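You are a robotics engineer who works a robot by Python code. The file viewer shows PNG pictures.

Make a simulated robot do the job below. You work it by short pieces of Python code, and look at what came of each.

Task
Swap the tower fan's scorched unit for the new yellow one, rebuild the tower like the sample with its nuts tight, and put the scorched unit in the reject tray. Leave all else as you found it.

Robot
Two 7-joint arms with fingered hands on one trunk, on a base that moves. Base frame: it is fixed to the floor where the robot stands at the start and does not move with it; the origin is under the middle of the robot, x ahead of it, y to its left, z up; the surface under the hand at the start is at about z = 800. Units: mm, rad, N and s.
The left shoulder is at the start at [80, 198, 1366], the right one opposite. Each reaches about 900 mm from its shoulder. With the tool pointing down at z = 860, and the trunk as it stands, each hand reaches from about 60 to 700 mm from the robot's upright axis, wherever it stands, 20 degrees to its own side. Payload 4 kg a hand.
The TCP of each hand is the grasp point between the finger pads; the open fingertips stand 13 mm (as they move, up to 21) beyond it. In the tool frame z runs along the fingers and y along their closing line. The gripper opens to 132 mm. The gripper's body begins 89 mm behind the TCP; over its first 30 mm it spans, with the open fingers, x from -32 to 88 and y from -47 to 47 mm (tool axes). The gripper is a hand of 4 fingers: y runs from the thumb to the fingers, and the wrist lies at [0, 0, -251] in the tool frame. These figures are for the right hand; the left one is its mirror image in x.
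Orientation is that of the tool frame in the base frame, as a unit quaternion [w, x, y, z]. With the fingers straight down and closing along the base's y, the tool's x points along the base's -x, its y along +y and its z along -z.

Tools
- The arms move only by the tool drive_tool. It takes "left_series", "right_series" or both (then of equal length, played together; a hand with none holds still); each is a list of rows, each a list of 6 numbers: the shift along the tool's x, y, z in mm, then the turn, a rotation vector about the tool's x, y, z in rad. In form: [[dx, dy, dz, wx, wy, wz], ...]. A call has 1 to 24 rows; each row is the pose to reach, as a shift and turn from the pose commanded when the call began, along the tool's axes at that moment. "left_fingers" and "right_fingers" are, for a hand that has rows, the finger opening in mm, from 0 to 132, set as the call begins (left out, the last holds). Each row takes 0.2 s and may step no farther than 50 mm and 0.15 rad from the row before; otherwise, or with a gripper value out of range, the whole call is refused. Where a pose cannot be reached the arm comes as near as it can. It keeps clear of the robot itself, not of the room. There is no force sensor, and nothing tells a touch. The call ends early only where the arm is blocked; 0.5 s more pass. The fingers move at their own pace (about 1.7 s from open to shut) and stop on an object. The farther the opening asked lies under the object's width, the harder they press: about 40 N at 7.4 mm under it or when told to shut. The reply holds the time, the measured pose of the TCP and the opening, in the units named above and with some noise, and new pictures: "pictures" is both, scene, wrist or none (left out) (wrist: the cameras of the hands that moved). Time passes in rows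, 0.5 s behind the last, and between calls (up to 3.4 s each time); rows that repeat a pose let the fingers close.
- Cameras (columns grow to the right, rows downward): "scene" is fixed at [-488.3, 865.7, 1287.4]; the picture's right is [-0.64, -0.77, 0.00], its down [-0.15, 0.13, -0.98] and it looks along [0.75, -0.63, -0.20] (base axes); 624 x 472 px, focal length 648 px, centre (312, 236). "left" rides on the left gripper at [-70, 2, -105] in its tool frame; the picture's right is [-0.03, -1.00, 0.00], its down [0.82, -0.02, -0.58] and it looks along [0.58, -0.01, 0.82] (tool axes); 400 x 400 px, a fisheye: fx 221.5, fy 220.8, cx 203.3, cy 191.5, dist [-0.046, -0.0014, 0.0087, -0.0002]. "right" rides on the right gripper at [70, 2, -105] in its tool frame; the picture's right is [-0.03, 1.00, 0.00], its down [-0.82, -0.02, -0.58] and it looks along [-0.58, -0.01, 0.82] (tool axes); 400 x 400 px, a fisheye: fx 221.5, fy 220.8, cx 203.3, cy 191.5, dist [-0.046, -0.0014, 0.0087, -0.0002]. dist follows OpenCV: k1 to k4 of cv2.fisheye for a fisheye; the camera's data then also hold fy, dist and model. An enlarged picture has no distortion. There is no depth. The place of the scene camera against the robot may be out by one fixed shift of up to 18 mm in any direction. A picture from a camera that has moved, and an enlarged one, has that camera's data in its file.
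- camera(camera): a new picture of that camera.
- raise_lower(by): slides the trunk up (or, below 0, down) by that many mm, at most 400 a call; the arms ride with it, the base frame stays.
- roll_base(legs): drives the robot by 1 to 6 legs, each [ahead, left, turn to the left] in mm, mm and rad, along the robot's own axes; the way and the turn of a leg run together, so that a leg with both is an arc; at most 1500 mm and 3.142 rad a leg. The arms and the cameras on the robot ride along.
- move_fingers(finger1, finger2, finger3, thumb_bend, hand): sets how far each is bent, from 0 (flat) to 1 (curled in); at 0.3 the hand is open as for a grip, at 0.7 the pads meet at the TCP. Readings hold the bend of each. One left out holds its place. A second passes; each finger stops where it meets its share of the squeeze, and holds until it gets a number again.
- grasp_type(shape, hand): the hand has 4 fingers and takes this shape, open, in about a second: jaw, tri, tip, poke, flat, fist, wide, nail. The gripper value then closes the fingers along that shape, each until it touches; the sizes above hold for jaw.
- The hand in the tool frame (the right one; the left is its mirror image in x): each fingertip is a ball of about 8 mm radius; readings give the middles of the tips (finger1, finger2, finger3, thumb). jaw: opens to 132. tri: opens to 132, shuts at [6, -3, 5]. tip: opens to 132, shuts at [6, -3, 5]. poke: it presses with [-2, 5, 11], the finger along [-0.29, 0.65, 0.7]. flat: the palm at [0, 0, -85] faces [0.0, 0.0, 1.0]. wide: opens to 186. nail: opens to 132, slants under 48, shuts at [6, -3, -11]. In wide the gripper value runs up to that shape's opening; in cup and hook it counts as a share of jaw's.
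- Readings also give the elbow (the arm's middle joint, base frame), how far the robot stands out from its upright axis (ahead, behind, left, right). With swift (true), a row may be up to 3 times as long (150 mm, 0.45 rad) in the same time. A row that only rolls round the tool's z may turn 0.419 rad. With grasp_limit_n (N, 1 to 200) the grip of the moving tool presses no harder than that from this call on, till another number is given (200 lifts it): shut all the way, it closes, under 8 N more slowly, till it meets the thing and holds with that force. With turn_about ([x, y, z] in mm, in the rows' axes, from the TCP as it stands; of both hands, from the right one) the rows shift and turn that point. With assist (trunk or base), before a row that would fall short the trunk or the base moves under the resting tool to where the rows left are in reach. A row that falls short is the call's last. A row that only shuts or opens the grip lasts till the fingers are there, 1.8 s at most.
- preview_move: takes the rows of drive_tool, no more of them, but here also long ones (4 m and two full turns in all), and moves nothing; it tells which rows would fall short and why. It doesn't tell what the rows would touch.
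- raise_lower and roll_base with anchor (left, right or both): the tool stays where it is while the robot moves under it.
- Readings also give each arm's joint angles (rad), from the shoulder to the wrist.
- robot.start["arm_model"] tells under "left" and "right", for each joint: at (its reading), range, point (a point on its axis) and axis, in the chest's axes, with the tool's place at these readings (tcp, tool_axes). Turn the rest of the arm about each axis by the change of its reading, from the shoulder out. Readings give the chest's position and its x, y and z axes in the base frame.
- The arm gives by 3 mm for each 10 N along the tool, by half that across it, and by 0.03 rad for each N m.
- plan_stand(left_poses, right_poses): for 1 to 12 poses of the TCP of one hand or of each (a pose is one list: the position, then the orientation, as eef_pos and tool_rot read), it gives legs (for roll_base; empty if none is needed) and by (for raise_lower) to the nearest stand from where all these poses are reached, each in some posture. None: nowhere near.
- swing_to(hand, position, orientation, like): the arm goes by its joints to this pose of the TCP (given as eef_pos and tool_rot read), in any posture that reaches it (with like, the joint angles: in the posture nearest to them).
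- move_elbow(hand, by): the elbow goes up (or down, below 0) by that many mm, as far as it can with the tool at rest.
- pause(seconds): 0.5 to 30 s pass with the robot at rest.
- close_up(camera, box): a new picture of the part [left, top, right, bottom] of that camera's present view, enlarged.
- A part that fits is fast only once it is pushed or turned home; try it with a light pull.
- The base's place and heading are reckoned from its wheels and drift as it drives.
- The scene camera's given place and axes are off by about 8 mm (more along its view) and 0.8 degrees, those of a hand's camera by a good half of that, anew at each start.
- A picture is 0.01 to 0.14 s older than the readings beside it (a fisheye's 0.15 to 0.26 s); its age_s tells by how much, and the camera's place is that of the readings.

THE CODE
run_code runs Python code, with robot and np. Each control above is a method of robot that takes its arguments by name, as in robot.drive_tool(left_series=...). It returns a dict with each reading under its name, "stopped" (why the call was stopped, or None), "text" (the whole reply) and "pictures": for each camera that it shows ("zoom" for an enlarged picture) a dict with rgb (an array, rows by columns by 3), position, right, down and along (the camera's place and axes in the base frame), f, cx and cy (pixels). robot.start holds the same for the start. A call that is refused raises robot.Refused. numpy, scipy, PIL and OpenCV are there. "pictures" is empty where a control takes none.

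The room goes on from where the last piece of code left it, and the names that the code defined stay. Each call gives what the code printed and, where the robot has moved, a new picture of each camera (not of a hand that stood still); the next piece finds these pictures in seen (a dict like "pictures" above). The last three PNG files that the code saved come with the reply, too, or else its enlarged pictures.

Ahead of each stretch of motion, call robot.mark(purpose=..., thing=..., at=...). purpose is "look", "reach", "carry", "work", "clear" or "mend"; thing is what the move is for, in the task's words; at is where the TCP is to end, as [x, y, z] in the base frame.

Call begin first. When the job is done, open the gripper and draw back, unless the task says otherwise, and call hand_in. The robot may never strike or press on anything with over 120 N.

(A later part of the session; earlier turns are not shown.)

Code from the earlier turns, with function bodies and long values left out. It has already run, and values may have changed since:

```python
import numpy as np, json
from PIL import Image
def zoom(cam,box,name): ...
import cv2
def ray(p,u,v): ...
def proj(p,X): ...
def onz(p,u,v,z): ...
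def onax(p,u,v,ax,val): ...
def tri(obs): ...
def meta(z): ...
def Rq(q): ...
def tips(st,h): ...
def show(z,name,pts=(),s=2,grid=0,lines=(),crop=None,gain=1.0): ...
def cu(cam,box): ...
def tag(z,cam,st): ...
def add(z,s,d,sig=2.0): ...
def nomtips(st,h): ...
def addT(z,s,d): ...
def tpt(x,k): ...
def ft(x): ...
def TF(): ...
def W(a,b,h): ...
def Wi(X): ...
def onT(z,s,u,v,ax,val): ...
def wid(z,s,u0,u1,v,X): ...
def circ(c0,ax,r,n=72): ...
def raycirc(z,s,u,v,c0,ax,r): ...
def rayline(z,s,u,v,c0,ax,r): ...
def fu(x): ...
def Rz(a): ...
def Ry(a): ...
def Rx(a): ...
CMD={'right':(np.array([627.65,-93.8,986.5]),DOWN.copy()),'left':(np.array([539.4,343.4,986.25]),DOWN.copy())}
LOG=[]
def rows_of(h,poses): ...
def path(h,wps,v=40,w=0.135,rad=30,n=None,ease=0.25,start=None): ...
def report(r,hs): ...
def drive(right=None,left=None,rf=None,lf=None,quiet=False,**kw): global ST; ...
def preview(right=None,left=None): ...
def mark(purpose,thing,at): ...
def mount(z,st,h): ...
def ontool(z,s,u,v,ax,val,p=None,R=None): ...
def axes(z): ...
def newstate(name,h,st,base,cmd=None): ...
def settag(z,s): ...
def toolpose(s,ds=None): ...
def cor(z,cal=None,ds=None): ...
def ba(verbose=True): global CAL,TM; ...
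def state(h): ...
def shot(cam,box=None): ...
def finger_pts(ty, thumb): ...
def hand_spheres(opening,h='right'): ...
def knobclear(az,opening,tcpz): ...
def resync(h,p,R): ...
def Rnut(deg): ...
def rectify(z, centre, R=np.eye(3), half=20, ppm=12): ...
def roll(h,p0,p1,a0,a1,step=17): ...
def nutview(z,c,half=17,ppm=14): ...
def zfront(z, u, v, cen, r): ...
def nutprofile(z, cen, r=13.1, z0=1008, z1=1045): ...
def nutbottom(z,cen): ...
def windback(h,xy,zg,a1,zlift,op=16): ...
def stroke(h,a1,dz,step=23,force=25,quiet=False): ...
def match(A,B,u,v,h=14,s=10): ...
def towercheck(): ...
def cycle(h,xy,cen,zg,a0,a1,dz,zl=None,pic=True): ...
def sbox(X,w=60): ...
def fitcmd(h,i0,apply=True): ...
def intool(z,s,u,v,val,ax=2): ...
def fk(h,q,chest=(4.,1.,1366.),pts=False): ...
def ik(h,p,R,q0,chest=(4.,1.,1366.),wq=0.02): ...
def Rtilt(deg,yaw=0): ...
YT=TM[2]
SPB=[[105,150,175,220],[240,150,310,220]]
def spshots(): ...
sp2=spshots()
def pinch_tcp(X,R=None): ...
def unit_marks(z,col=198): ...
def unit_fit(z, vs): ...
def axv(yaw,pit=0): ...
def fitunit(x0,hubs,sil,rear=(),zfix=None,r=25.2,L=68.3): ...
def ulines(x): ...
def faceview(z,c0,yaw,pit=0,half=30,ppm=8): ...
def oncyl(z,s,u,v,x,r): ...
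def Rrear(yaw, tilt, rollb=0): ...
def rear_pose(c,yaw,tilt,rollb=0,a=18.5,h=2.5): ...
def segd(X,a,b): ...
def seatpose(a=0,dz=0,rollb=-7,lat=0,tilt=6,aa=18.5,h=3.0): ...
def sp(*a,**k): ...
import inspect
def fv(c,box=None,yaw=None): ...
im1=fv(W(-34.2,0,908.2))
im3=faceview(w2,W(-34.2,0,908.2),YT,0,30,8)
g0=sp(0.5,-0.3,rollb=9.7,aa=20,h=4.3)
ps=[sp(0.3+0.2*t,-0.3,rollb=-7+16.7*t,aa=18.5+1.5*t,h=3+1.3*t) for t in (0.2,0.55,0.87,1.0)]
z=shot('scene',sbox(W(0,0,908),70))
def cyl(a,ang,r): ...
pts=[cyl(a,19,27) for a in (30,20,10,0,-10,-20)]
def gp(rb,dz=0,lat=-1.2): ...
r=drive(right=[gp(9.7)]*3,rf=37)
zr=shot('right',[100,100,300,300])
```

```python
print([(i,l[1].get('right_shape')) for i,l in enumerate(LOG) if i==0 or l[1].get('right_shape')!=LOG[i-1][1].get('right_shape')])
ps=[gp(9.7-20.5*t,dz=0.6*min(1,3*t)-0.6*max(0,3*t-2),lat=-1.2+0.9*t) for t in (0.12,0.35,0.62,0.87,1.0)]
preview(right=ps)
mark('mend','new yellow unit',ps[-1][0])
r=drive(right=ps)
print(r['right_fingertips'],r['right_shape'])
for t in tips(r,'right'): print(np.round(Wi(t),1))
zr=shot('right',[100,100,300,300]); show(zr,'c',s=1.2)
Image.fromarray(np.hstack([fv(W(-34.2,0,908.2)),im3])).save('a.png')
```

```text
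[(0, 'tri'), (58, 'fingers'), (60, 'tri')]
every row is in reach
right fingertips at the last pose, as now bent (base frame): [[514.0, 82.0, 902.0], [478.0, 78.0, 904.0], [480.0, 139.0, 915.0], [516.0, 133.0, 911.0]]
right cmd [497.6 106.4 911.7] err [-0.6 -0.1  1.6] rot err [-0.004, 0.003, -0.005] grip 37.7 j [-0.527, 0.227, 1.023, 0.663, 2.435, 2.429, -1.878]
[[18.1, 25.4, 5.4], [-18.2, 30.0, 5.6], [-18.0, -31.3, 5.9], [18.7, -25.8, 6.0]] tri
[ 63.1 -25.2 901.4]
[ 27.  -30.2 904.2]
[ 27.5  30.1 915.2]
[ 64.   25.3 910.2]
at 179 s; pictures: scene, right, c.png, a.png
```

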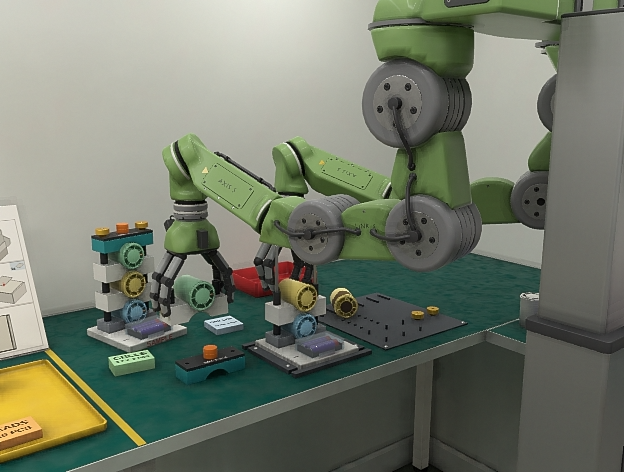

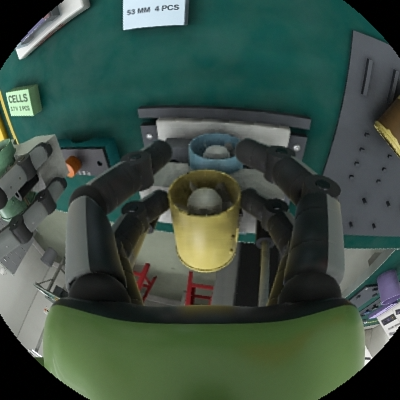

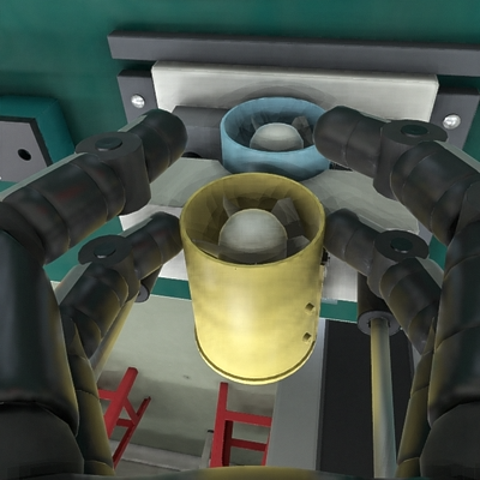

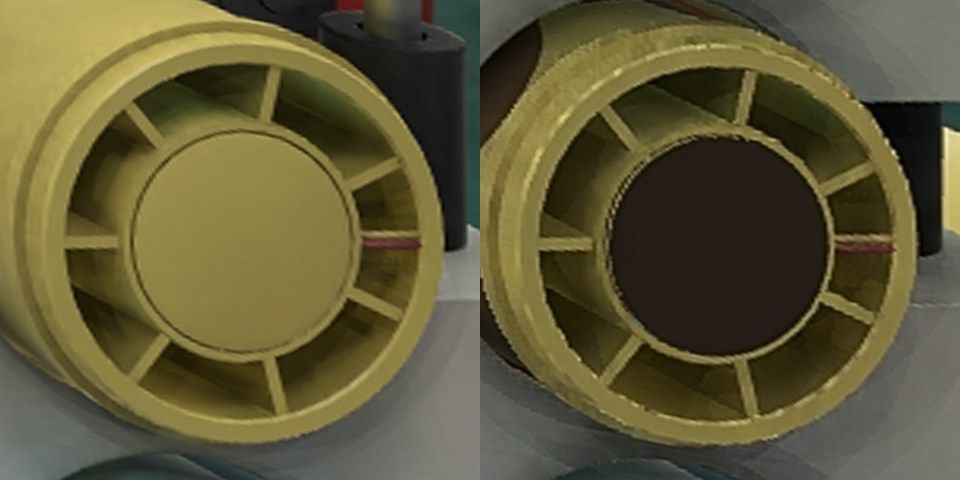

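```python
mark('clear','new yellow unit',CMD['right'][0])
r=robot.move_fingers(finger1=0.53,finger2=0.53,finger3=0.53,thumb_bend=0.525,hand='right'); ST=r
print(r['right_fingertips'],r['right_shape'])
for t in tips(r,'right'): print(np.round(Wi(t),1))
zr=shot('right',[100,100,300,300]); show(zr,'c',s=1.2)
Image.fromarray(np.hstack([fv(W(-34.2,0,908.2)),im3])).save('a.png')
def yawof(R): 
    x=R[:,0]; return np.degrees(np.arctan2(-x[1],-x[0]))
for i,(c,l) in enumerate(LOG):
    print(i,l['clock'],'ch',l['chest position'][2],'R',np.round(c['right'][0],1),round(yawof(c['right'][1])),l['right_grip_width'],l['right_joint angles'],'L',np.round(c['left'][0],1),l['left_grip_width'])
```

```text
.5 1066. ] -92 42.1 [-0.62, -0.052, 1.457, 0.66, 1.824, 2.882, 2.475] L [539.4 343.4 986.2] 131.7
1 8.0 ch 1371.0 R [ 452.2  155.5 1050. ] -7 18.5 [-0.761, 0.243, 1.312, 0.339, 2.21, 2.428, 1.517] L [539.4 343.4 986.2] 131.7
2 9.1 ch 1371.0 R [ 452.3  155.9 1025.7] -9 18.5 [-0.761, 0.211, 1.244, 0.412, 2.253, 2.367, 1.592] L [539.4 343.4 986.2] 131.7
3 10.8 ch 1372.3 R [ 452.3  155.1 1025.9] -9 0.0 [-0.761, 0.206, 1.248, 0.412, 2.253, 2.367, 1.59] L [539.4 343.4 986.2] 131.7
4 13.2 ch 1362.0 R [ 452.3  155.1 1026.4] 126 0.0 [-0.759, 0.225, 1.377, 0.215, 2.313, 2.283, -0.709] L [539.4 343.4 986.2] 131.7
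5 15.1 ch 1348.0 R [ 452.3  155.1 1027.6] -114 0.0 [-0.759, 0.246, 1.405, 0.188, 2.285, 2.325, -2.833] L [539.4 343.4 986.2] 131.7
6 18.9 ch 1354.4 R [ 452.2  155.2 1026.7] -82 16.2 [-0.761, 0.283, 1.021, 0.707, 2.004, 2.684, 2.621] L [539.4 343.4 986.2] 131.7
7 23.6 ch 1344.6 R [ 452.2  155.2 1028.5] -114 0.1 [-0.759, 0.267, 1.456, 0.082, 2.323, 2.271, -2.791] L [539.4 343.4 986.2] 131.7
8 27.6 ch 1350.4 R [ 452.1  155.6 1027.6] -90 16.9 [-0.759, 0.3, 0.984, 0.749, 1.939, 2.763, 2.693] L [539.4 343.4 986.2] 131.7
9 32.3 ch 1343.2 R [ 452.1  155.6 1029.1] -110 0.1 [-0.759, 0.251, 1.424, 0.164, 2.286, 2.321, -2.896] L [539.4 343.4 986.2] 131.7
10 36.4 ch 1353.7 R [ 452.   155.3 1028.5] -92 16.7 [-0.759, 0.29, 0.99, 0.752, 1.962, 2.738, 2.747] L [539.4 343.4 986.2] 131.7
11 41.0 ch 1345.3 R [ 452.   155.3 1030.2] -110 0.2 [-0.763, 0.274, 1.494, 0.021, 2.339, 2.238, -2.843] L [539.4 343.4 986.2] 131.7
12 45.0 ch 1357.7 R [ 452.   155.3 1029.4] -92 15.3 [-0.761, 0.29, 0.991, 0.742, 1.969, 2.726, 2.761] L [539.4 343.4 986.2] 131.7
13 49.3 ch 1345.4 R [ 452.1  155.3 1031.3] -110 0.0 [-0.761, 0.251, 1.403, 0.199, 2.262, 2.351, -2.916] L [539.4 343.4 986.2] 131.7
14 50.2 ch 1340.9 R [ 452.1  155.2 1037.3] -110 0.0 [-0.761, 0.269, 1.403, 0.209, 2.227, 2.403, -2.948] L [539.4 343.4 986.2] 131.7
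15 55.8 ch 1342.6 R [ 400.1 -194.1  825.9] 90 0.0 [-0.012, -0.494, 0.843, 1.433, 2.346, 2.227, -0.784] L [539.4 343.4 986.2] 131.7
16 56.7 ch 1342.7 R [ 400.1 -194.1  819.3] 90 0.0 [-0.009, -0.487, 0.822, 1.435, 2.37, 2.197, -0.77] L [539.4 343.4 986.2] 131.7
17 58.4 ch 1342.6 R [ 400.2 -194.1  833.3] 90 16.4 [-0.01, -0.503, 0.86, 1.442, 2.337, 2.25, -0.799] L [539.4 343.4 986.2] 131.7
18 64.2 ch 1374.2 R [ 450.3   63.4 1048.1] -102 16.3 [-0.616, -0.037, 1.271, 0.836, 1.827, 2.882, 2.646] L [539.4 343.4 986.2] 131.7
19 65.2 ch 1374.2 R [ 450.2   62.3 1027.1] -105 16.3 [-0.613, -0.024, 1.155, 0.929, 1.848, 2.861, 2.717] L [539.4 343.4 986.2] 131.7
20 70.3 ch 1373.6 R [ 450.2   62.9 1027.7] -122 0.0 [-0.614, -0.136, 1.573, 0.447, 2.222, 2.41, -2.889] L [539.4 343.4 986.2] 131.7
21 74.5 ch 1381.0 R [ 450.2   62.9 1027.6] -107 15.2 [-0.611, -0.051, 1.197, 0.885, 1.946, 2.752, 2.85] L [539.4 343.4 986.2] 131.7
22 79.3 ch 1373.6 R [ 450.2   62.9 1028.6] -122 0.0 [-0.613, -0.136, 1.606, 0.403, 2.236, 2.391, -2.88] L [539.4 343.4 986.2] 131.7
23 84.1 ch 1376.7 R [ 450.2   62.9 1028.5] -107 16.4 [-0.614, -0.044, 1.22, 0.859, 1.937, 2.763, 2.841] L [539.4 343.4 986.2] 131.7
24 88.6 ch 1369.5 R [ 450.2   62.9 1029.5] -122 0.2 [-0.614, -0.124, 1.58, 0.44, 2.206, 2.436, -2.913] L [539.4 343.4 986.2] 131.7
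25 92.6 ch 1377.0 R [ 450.2   62.9 1029.5] -107 15.8 [-0.613, -0.054, 1.241, 0.843, 1.957, 2.745, 2.864] L [539.4 343.4 986.2] 131.7
26 97.3 ch 1366.5 R [ 450.2   62.9 1031.1] -122 0.8 [-0.614, -0.129, 1.613, 0.41, 2.206, 2.429, -2.906] L [539.4 343.4 986.2] 131.7
27 100.6 ch 1372.3 R [ 450.2   62.9 1030.4] -4 16.1 [-0.614, -0.098, 1.4, 0.682, 2.068, 2.611, 1.18] L [539.4 343.4 986.2] 131.7
28 104.4 ch 1357.4 R [ 450.2   62.9 1032.8] -122 0.0 [-0.613, -0.11, 1.669, 0.337, 2.21, 2.431, -2.911] L [539.4 343.4 986.2] 131.7
29 105.6 ch 1405.4 R [ 450.2   62.9 1084.5] -122 0.0 [-0.613, -0.11, 1.674, 0.333, 2.203, 2.442, -2.913] L [ 539.4  343.4 1038. ] 131.7
30 111.2 ch 1389.2 R [ 400.  -243.   826.3] 110 0.0 [0.145, -0.545, 0.984, 1.15, 2.517, 1.936, -1.127] L [ 451.3  109.3 1001. ] 131.7
31 112.2 ch 1389.2 R [ 400.  -243.   819.3] 110 0.0 [0.143, -0.534, 0.965, 1.141, 2.527, 1.913, -1.115] L [ 451.9  110.7 1001. ] 116.2
32 114.1 ch 1387.5 R [ 400.  -243.   859.3] 110 17.4 [0.147, -0.602, 1.077, 1.197, 2.452, 2.056, -1.194] L [ 451.9  110.7 1054. ] 114.2
33 118.6 ch 1389.0 R [385. -70. 945.] -2 59.5 [-0.475, -0.595, 0.881, 1.707, 2.218, 2.269, 1.22] L [450. 305. 827.] 114.2
34 119.5 ch 1389.7 R [385. -70. 945.] -2 59.5 [-0.475, -0.595, 0.881, 1.707, 2.218, 2.267, 1.22] L [450.  305.  817.8] 114.1
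35 121.4 ch 1389.0 R [385. -70. 945.] -2 59.5 [-0.475, -0.595, 0.881, 1.707, 2.218, 2.269, 1.22] L [450.  305.  823.8] 131.1
36 122.5 ch 1424.1 R [385.  -70.  980.6] -2 59.5 [-0.473, -0.604, 0.906, 1.688, 2.222, 2.262, 1.223] L [450.  305.  859.4] 131.1
37 126.8 ch 1422.9 R [385.  -70.  980.6] -2 59.5 [-0.473, -0.618, 0.927, 1.684, 2.222, 2.264, 1.222] L [451.9 110.7 951. ] 131.1
38 128.0 ch 1422.9 R [385.  -70.  980.6] -2 59.5 [-0.473, -0.618, 0.927, 1.682, 2.222, 2.264, 1.222] L [453.8 109.3 951. ] 115.1
39 130.1 ch 1417.2 R [385.  -70.  980.6] -2 59.5 [-0.473, -0.623, 0.941, 1.684, 2.211, 2.279, 1.211] L [453.8 109.3 993. ] 114.4
40 132.2 ch 1413.4 R [385.  -70.  980.6] -2 59.5 [-0.473, -0.628, 0.958, 1.682, 2.196, 2.3, 1.196] L [ 453.8  109.3 1063. ] 114.4
41 137.0 ch 1412.2 R [379.8 111.3 940.4] -2 59.5 [-0.902, -0.162, 0.737, 1.323, 2.189, 2.204, 1.679] L [ 505.  305. 1066.] 114.4
42 138.5 ch 1412.2 R [415.8 109.1 909.8] -2 59.5 [-0.833, -0.056, 0.621, 1.241, 2.293, 2.047, 1.717] L [ 505.  305. 1066.] 114.4
43 140.0 ch 1412.2 R [415.8 109.1 909.8] -2 40.8 [-0.833, -0.058, 0.623, 1.243, 2.292, 2.047, 1.719] L [ 505.  305. 1066.] 114.4
44 141.3 ch 1412.2 R [415.8 109.1 917.8] -2 40.0 [-0.831, -0.063, 0.639, 1.248, 2.279, 2.072, 1.7] L [ 505.  305. 1066.] 114.4
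45 143.0 ch 1412.2 R [358.8 110.8 935.8] -2 40.1 [-0.946, -0.206, 0.728, 1.374, 2.176, 2.213, 1.712] L [ 505.  305. 1066.] 114.4
46 146.4 ch 1411.1 R [ 522.5 -143.5  841.1] -2 40.0 [-0.141, -0.093, 0.496, 1.23, 2.585, 1.712, 1.22] L [ 505.  305. 1066.] 114.7
47 147.3 ch 1411.1 R [ 522.5 -143.5  834.3] -2 40.0 [-0.141, -0.084, 0.48, 1.22, 2.595, 1.684, 1.232] L [ 505.  305. 1066.] 114.7
48 151.0 ch 1411.8 R [524.8 -59.4 857.7] -2 61.4 [-0.351, -0.012, 0.497, 1.196, 2.492, 1.789, 1.393] L [ 505.  305. 1066.] 114.7
49 153.0 ch 1412.3 R [524.8 -59.4 897.7] -2 59.4 [-0.34, -0.049, 0.578, 1.251, 2.445, 1.922, 1.311] L [ 505.  305. 1066.] 114.7
50 158.4 ch 1411.3 R [ 610.3  104.1 1016.3] 158 59.4 [-0.499, 0.983, 0.311, 0.283, 2.543, 1.969, -1.34] L [ 505.  305. 1066.] 114.7
51 160.7 ch 1272.0 R [610.3 104.1 871.3] 158 59.4 [-0.499, 0.984, 0.267, 0.328, 2.538, 1.977, -1.347] L [505. 305. 921.] 114.7
52 162.1 ch 1272.0 R [610.3 104.1 829.7] 158 59.4 [-0.499, 1.126, 0.005, 0.314, 2.63, 1.787, -1.26] L [505. 305. 921.] 114.6
53 164.0 ch 1269.3 R [610.5 104.7 829.7] 158 38.1 [-0.499, 1.136, -0.021, 0.34, 2.625, 1.803, -1.265] L [505. 305. 921.] 114.8
54 165.3 ch 1269.3 R [610.5 104.7 839.7] 158 38.3 [-0.501, 1.084, 0.054, 0.358, 2.599, 1.857, -1.288] L [505. 305. 921.] 114.8
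55 168.4 ch 1274.8 R [494.1 107.1 924.7] 179 38.2 [-0.559, 0.257, 1.075, 0.581, 2.328, 2.494, -1.909] L [505. 305. 921.] 114.8
56 170.3 ch 1274.8 R [488.4 107.3 912.4] 179 38.3 [-0.565, 0.227, 1.058, 0.616, 2.349, 2.468, -1.883] L [505. 305. 921.] 114.8
57 171.6 ch 1274.8 R [488.4 107.3 912.4] 179 53.5 [-0.565, 0.225, 1.058, 0.616, 2.349, 2.466, -1.883] L [505. 305. 921.] 114.8
58 174.9 ch 1274.8 R [490.2 109.2 913.7] 177 61.9 [-0.674, 0.494, 0.953, 0.309, 2.066, 2.536, -1.885] L [505. 305. 921.] 114.8
59 175.5 ch 1274.8 R [497.6 107.5 911.7] 177 61.9 [-0.663, 0.525, 0.913, 0.311, 2.08, 2.517, -1.88] L [505. 305. 921.] 114.8
60 177.2 ch 1274.8 R [497.6 107.5 911.7] 177 37.6 [-0.663, 0.525, 0.915, 0.309, 2.079, 2.517, -1.881] L [505. 305. 921.] 114.8
61 178.7 ch 1274.8 R [497.6 106.4 911.7] 179 37.7 [-0.527, 0.227, 1.023, 0.663, 2.435, 2.429, -1.878] L [505. 305. 921.] 114.8
at 180 s; pictures: scene, right, c.png, a.png
```

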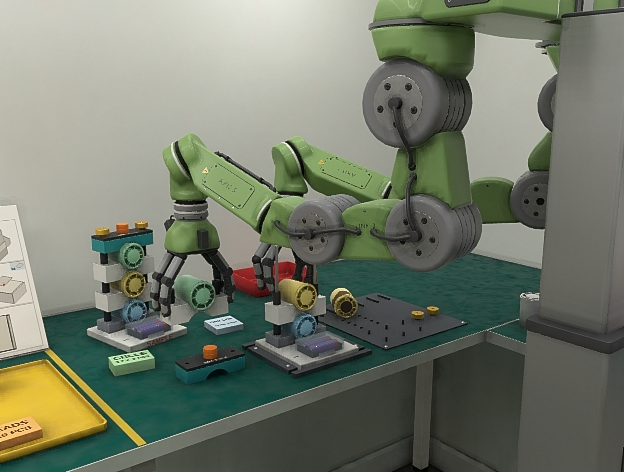

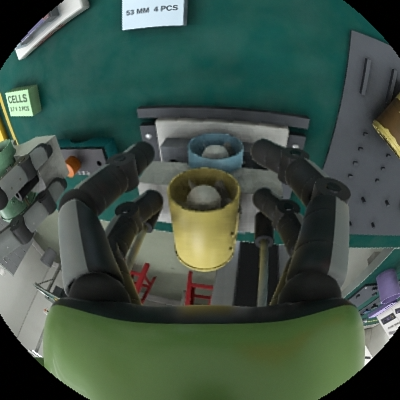

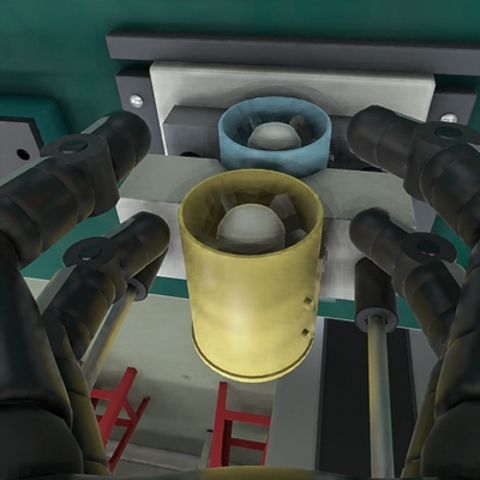

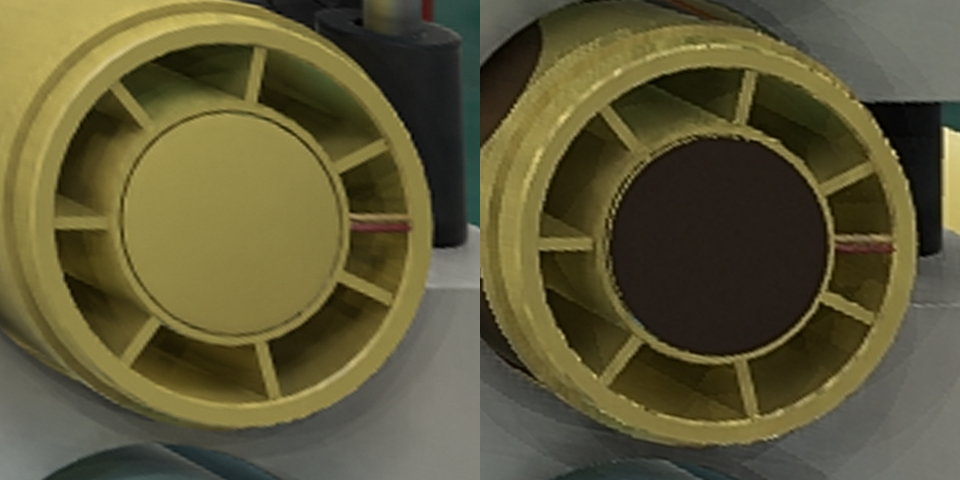

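```python
print(ST['right_fingertips'],ST['right_eef_pos'],ST['right_bend'])
for t in tips(ST,'right'): print(np.round(Wi(t),1))
A,B,C=towercheck()
show(B,'a',s=1.5); show(C,'b',s=1.5)
zr=shot('right',[215,150,300,235]); show(zr,'c',s=1.2,gain=1.3)
```

```text
[[18.2, 36.1, 5.3], [-18.1, 38.3, 6.5], [-18.6, -36.5, 6.7], [19.2, -36.7, 6.1]] [497.0, 105.6, 914.6] [0.53, 0.51, 0.53, 0.53]
[ 63.4 -36.4 901. ]
[ 27.1 -39.  903.2]
[ 26.7  34.6 916.5]
[ 64.4  35.4 913.3]
cap nl top  right  0.58 up  3.12  q 0.16
cap nl bot  right  3.12 up  3.12  q 0.69
cap nr      right -3.23 up  3.23  q 0.57
rod R tip   right  2.90 up -2.95  q 0.14
green       right -3.12 up -3.12  q 0.34
upper nl    right  0.33 up -1.02  q 0.44
upper nr    right -0.37 up  2.94  q 0.50
mid unit    right -0.52 up  2.34  q 0.80
lower nl    right -0.40 up -2.40  q 0.53
blue        right -0.26 up  0.28  q 0.95
grey nl     right -0.21 up  0.36  q 0.86
base fl     right  0.38 up  0.46  q 0.97
base nl     right  0.07 up  0.34  q 0.99
base nr     right  0.29 up  0.14  q 0.95
jig         right -0.00 up  0.01  q 0.99
at 180 s; pictures: a.png, b.png, c.png
```

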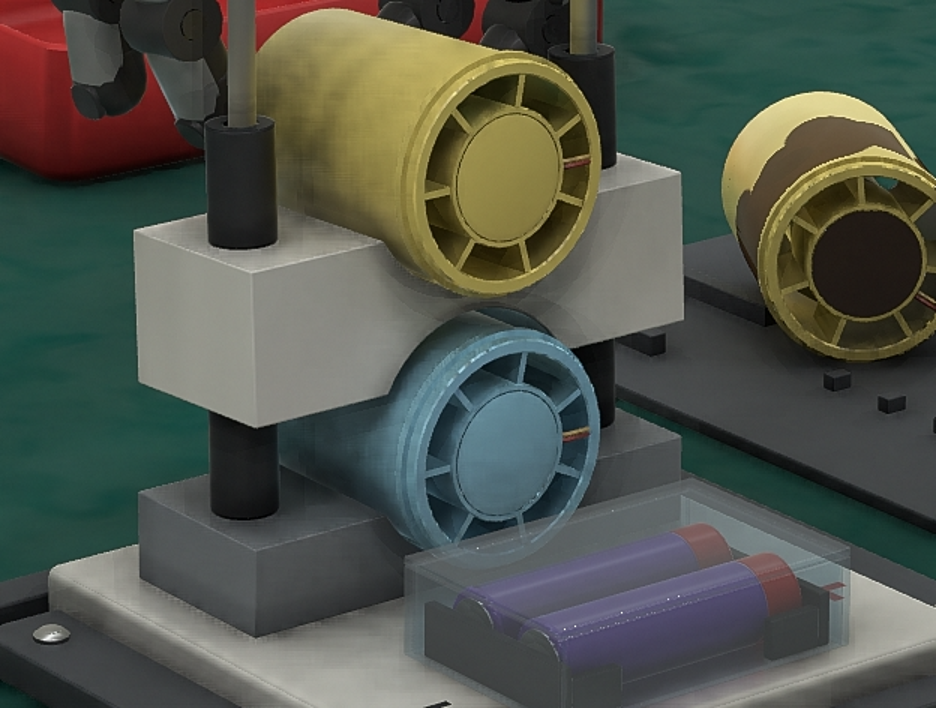

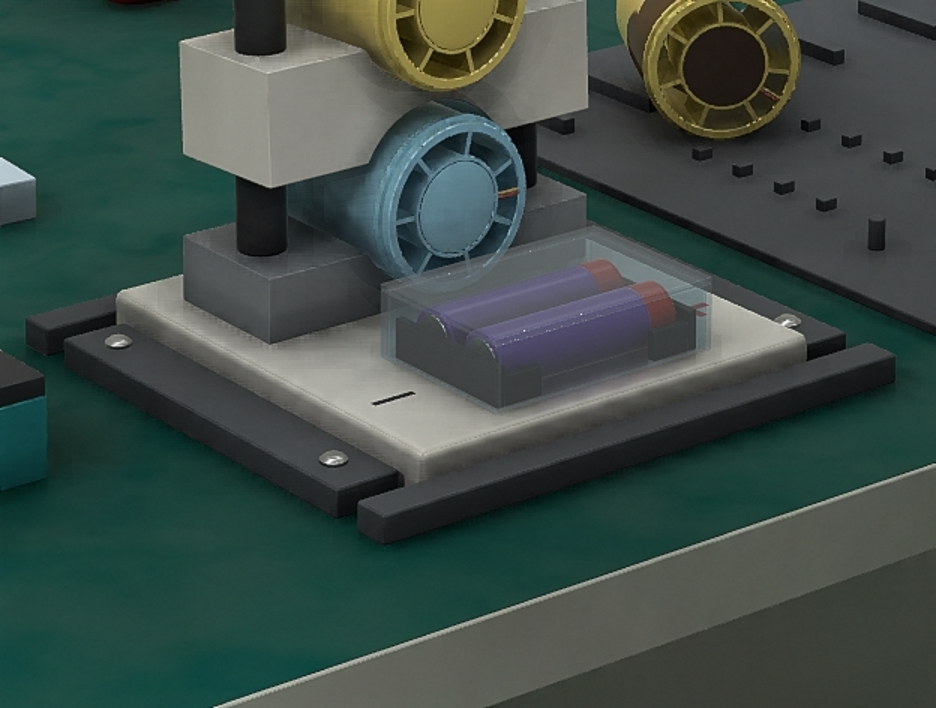

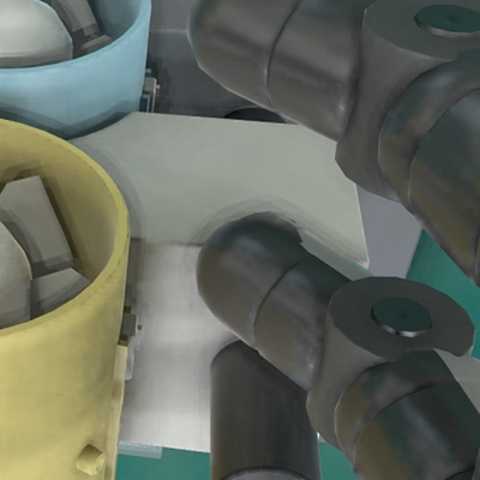

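```python
p0,R0=CMD['right']
HOVN=np.array([399.8,-193.5,870.])
pa=(p0+[4,0,2.5],R0); pb=(p0+[12,-0.3,6],R0)
rest=path('right',[((535,100,928),Rrear(YT,3,-5)),((535,-10,935),Rnut(178)),((440,-170,915),Rnut(172)),(HOVN,Rnut(170))],v=42,rad=[15,50,40],start=pb)
ps=[pa,pb]+rest
print(len(ps)); print(np.round([p for p,_ in ps]))
preview(right=ps)
```

```text
13
[[ 502.  106.  914.]
 [ 510.  106.  918.]
 [ 523.  103.  923.]
 [ 535.   86.  929.]
 [ 535.   46.  931.]
 [ 531.    3.  933.]
 [ 518.  -37.  931.]
 [ 497.  -74.  927.]
 [ 474. -112.  922.]
 [ 451. -150.  917.]
 [ 429. -176.  902.]
 [ 411. -187.  883.]
 [ 400. -194.  870.]]
every row is in reach
right fingertips at the last pose, as now bent (base frame): [[410.0, -232.0, 866.0], [374.0, -226.0, 864.0], [389.0, -154.0, 865.0], [425.0, -161.0, 865.0]]
at 180 s; pictures: scene
```

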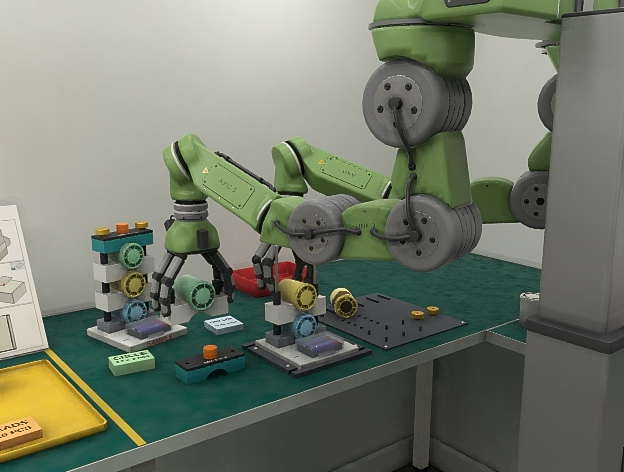

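```python
mark('clear','new yellow unit',HOVN)
r=drive(right=ps+[ps[-1]])
A,B,C=towercheck()
show(B,'b',s=1.5)
Image.fromarray(np.hstack([fv(W(-34.2,0,908.2)),im3])).save('a.png')
zr=shot('right'); show(zr,'c',s=2,pts=[(399.5,-193,818.3),(399.4,-242.1,818.3)])
```

```text
right cmd [ 399.8 -193.5  870. ] err [-1.  -2.4  1.8] rot err [0.004, -0.004, 0.002] grip 58.2 j [-0.005, -0.806, 1.527, 1.213, 2.166, 2.492, -2.339]
cap nl top  right -3.12 up -3.12  q 0.03
cap nl bot  right  3.12 up  3.12  q 0.69
cap nr      right -3.23 up  3.23  q 0.70
rod R tip   right  2.85 up  1.43  q 0.18
green       right -3.12 up -3.12  q 0.16
upper nl    right  1.58 up -0.98  q 0.53
upper nr    right  0.48 up  2.68  q 0.45
mid unit    right  1.14 up  0.07  q 0.83
lower nl    right -2.86 up  3.23  q 0.50
blue        right -0.26 up  0.28  q 0.94
grey nl     right -0.18 up  0.35  q 0.83
base fl     right  0.45 up  0.46  q 0.97
base nl     right  0.06 up  0.46  q 0.99
base nr     right  0.27 up  0.14  q 0.94
jig         right  0.02 up  0.01  q 0.99
at 183 s; pictures: scene, right, b.png, a.png, c.png
```

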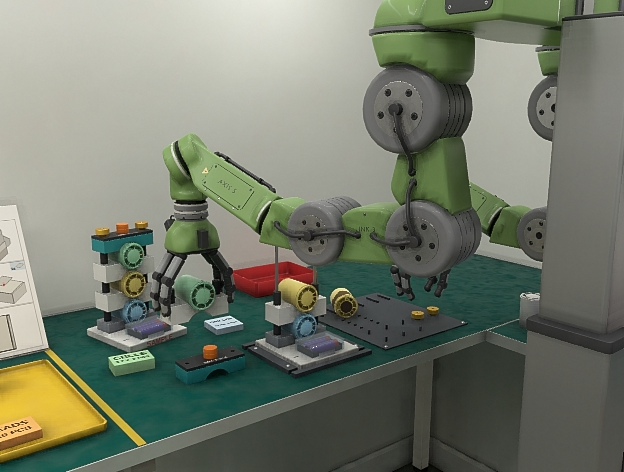

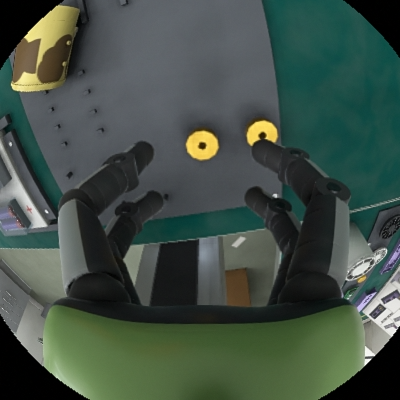

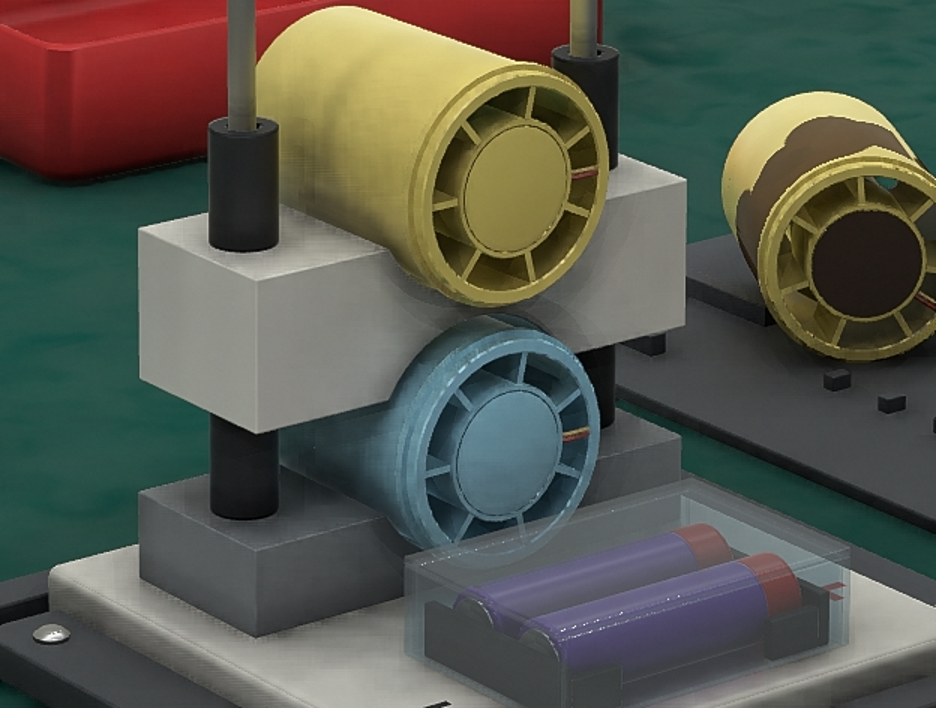

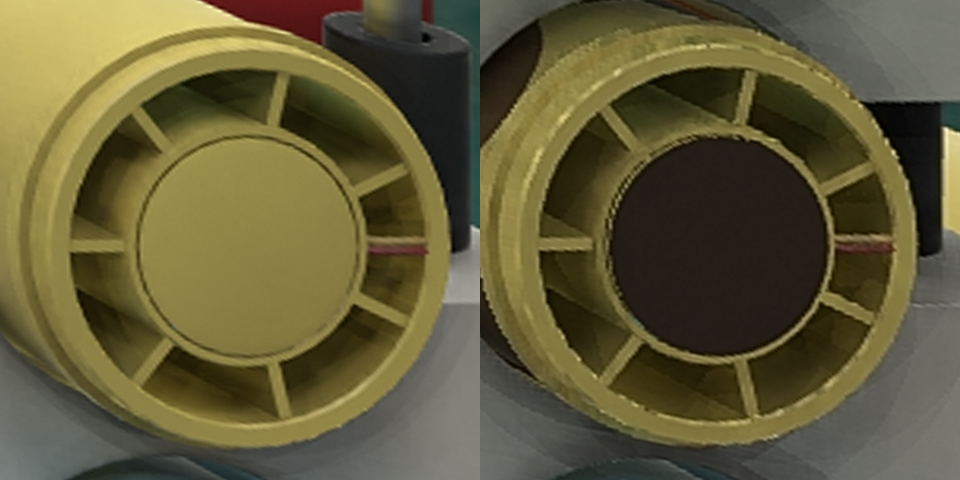

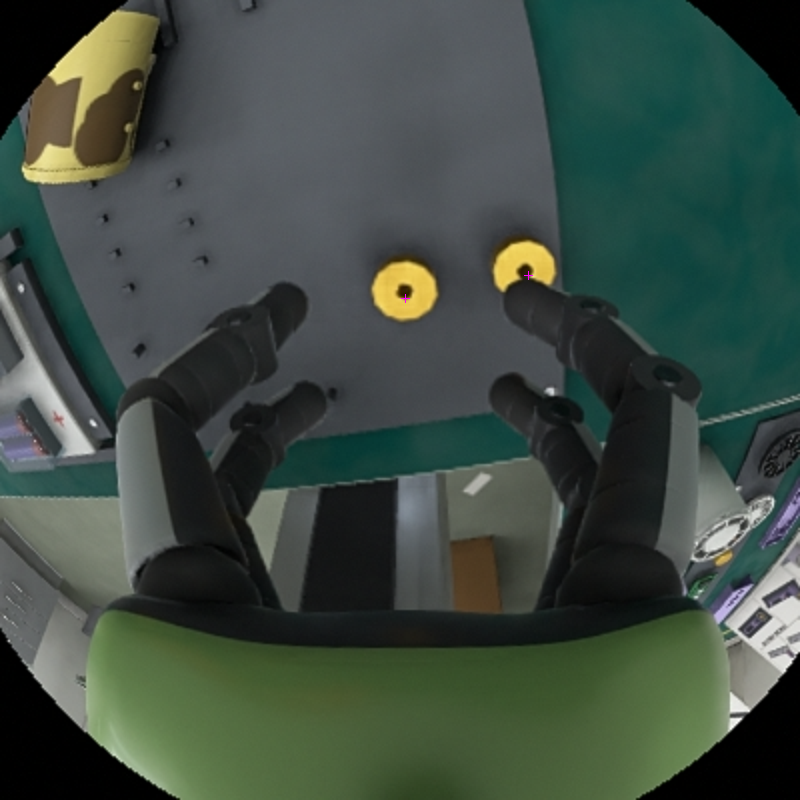

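```python
z=shot('scene',sbox(W(0,0,908),70)); show(z,'a',s=2)
sp3=spshots()
Image.fromarray(np.vstack([np.hstack([cv2.resize(q['rgb'],(400,400)) for q in sp2]),np.hstack([cv2.resize(q['rgb'],(400,400)) for q in sp3])])).save('b.png')
zl=shot('left'); show(zl,'c',s=2)
print(SPB, ST['chest position'])
```

```text
[[105, 150, 175, 220], [240, 150, 310, 220]] [2.5, 0.6, 1268.5]
at 183 s; pictures: a.png, b.png, c.png
```

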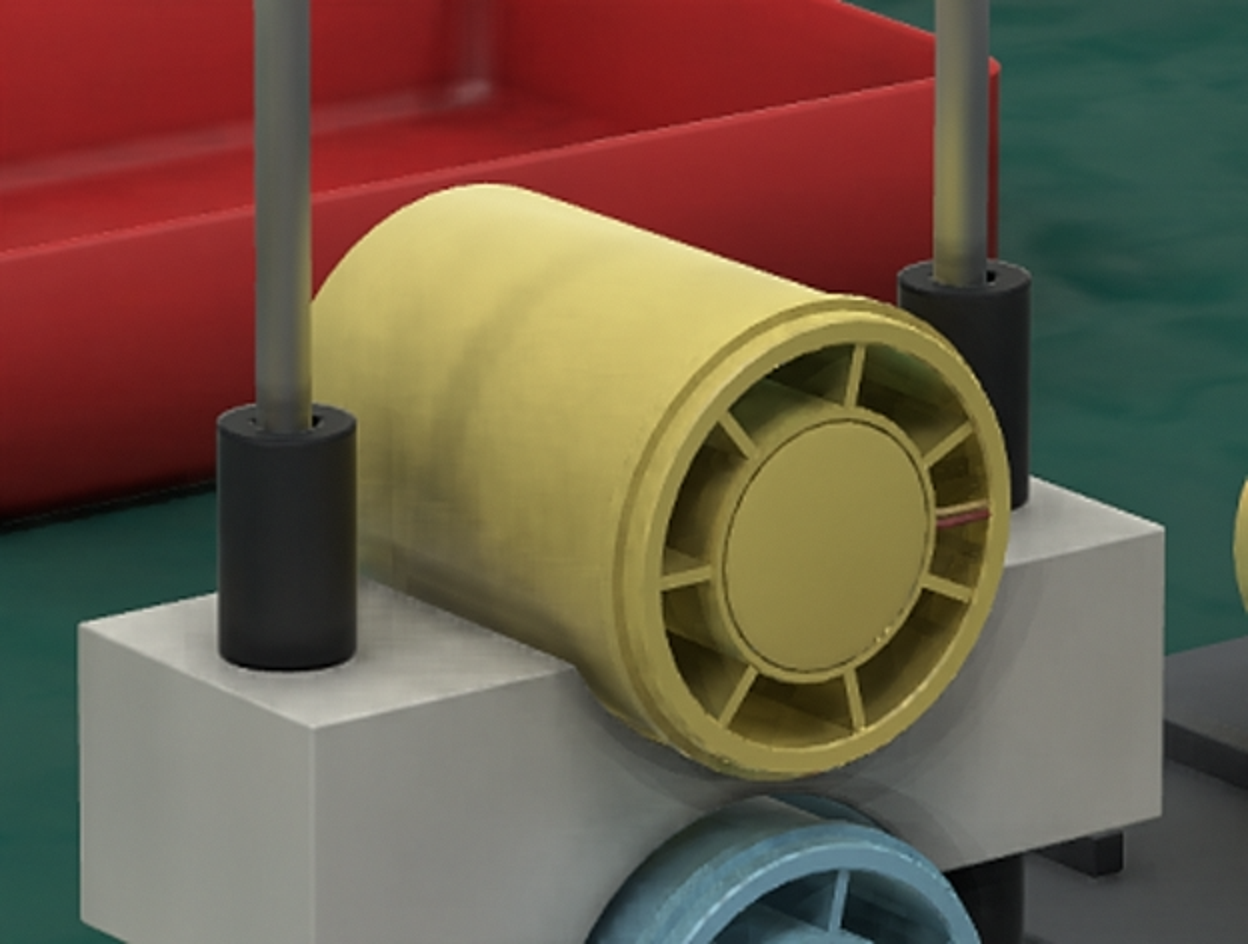

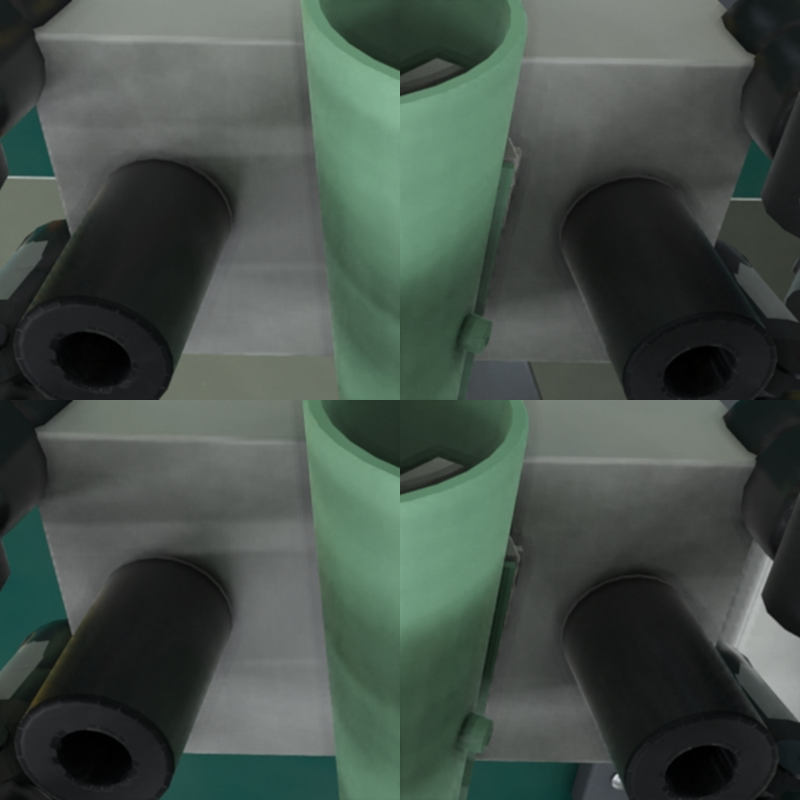

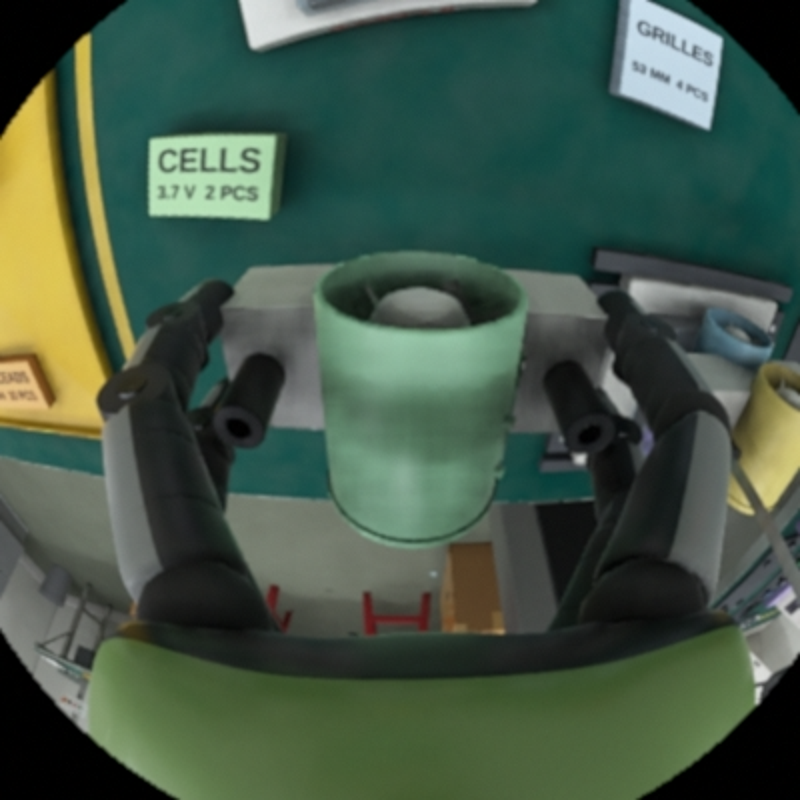

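```python
mark('carry','upper saddle with the green unit and spacers',(505,305,1069))
r=robot.raise_lower(by=148,anchor='right'); ST=r
print(r['text'])
```

```text
clock: 186.1
left_eef_pos: [504.7, 303.9, 973.2]
left_tool_rot: [-0.001, 0.016, 1.0, 0.0]
left_grip_width: 114.8
left_shape: jaw
left_bend: [0.37, 0.37, 0.37, 0.36]
left_fingertips: [[-18.4, 62.4, 6.7], [18.6, 61.6, 7.2], [17.7, -62.7, 7.2], [-18.5, -62.9, 6.9]]
left_joint angles: [0.244, -0.188, 1.546, 0.621, 1.068, -2.606, 2.365]
left_elbow: [217.4, 230.5, 1137.8]
right_eef_pos: [397.5, -195.3, 869.5]
right_tool_rot: [-0.001, 0.995, -0.102, 0.0]
right_grip_width: 58.2
right_shape: fingers
right_bend: [0.53, 0.53, 0.53, 0.52]
right_fingertips: [[18.2, 36.1, 5.3], [-17.8, 34.6, 8.3], [-17.8, -35.6, 4.2], [19.2, -36.7, 6.1]]
right_joint angles: [-0.003, -0.778, 1.433, 1.199, 2.274, 2.344, -2.232]
right_elbow: [94.4, -196.6, 1070.3]
right hand out of reach, approached as far as the arm can: row 1
trunk travel left (down, up): [-712.0, 128.0]
robot x, y, heading: [0.1, 0.9, -0.0]
stands out: [599.0, 275.0, 380.0, 275.0]
chest position: [2.8, -0.1, 1302.4]
chest axes: [[1.0, 0.0, -0.0018], [0.0, 1.0, -0.0003], [0.0018, 0.0003, 1.0]]
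at 186 s; pictures: scene, left
```

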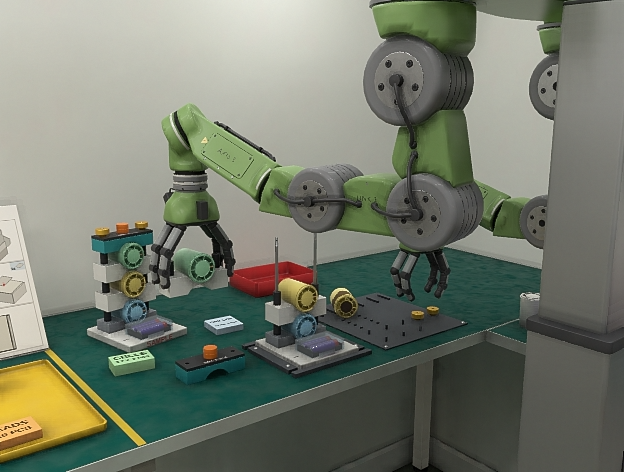

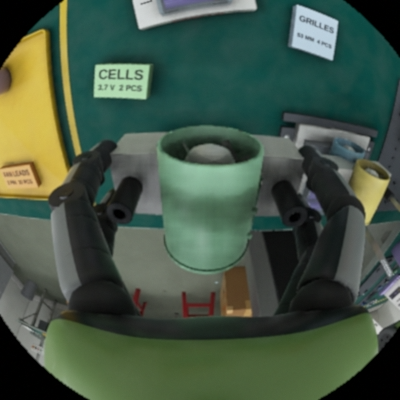

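```python
mark('carry','upper saddle with the green unit and spacers',(505,305,1076))
r0=ST
r=robot.raise_lower(by=105); ST=r
print(r['text'])
sp3=spshots()
Image.fromarray(np.vstack([np.hstack([cv2.resize(q['rgb'],(400,400)) for q in sp2]),np.hstack([cv2.resize(q['rgb'],(400,400)) for q in sp3])])).save('b.png')
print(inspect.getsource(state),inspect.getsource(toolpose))
```

```text
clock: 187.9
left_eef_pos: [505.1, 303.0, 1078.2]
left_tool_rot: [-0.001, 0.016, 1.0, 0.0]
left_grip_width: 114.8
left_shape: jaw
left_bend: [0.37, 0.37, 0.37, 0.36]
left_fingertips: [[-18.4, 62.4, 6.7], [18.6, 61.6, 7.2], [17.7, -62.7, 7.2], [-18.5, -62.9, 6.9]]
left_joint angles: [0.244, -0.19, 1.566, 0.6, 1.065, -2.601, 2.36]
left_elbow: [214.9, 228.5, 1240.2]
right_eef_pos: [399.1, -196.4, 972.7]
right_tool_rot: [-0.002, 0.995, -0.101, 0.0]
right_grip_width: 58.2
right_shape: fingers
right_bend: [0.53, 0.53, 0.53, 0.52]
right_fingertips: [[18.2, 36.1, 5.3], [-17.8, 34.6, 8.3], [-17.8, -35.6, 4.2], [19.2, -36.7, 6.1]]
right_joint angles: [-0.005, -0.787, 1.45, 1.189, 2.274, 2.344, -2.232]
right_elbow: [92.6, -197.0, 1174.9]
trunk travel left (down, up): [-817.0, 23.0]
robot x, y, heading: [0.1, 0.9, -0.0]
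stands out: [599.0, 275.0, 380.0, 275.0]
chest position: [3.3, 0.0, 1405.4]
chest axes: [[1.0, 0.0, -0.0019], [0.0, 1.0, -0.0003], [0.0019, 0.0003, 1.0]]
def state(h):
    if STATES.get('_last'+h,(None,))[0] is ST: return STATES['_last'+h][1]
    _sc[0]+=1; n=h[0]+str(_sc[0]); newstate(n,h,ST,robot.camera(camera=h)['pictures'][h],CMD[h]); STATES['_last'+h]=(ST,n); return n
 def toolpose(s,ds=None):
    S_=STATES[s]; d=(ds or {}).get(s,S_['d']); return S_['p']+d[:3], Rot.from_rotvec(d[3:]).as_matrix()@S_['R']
at 188 s; pictures: scene, right, left, b.png
```

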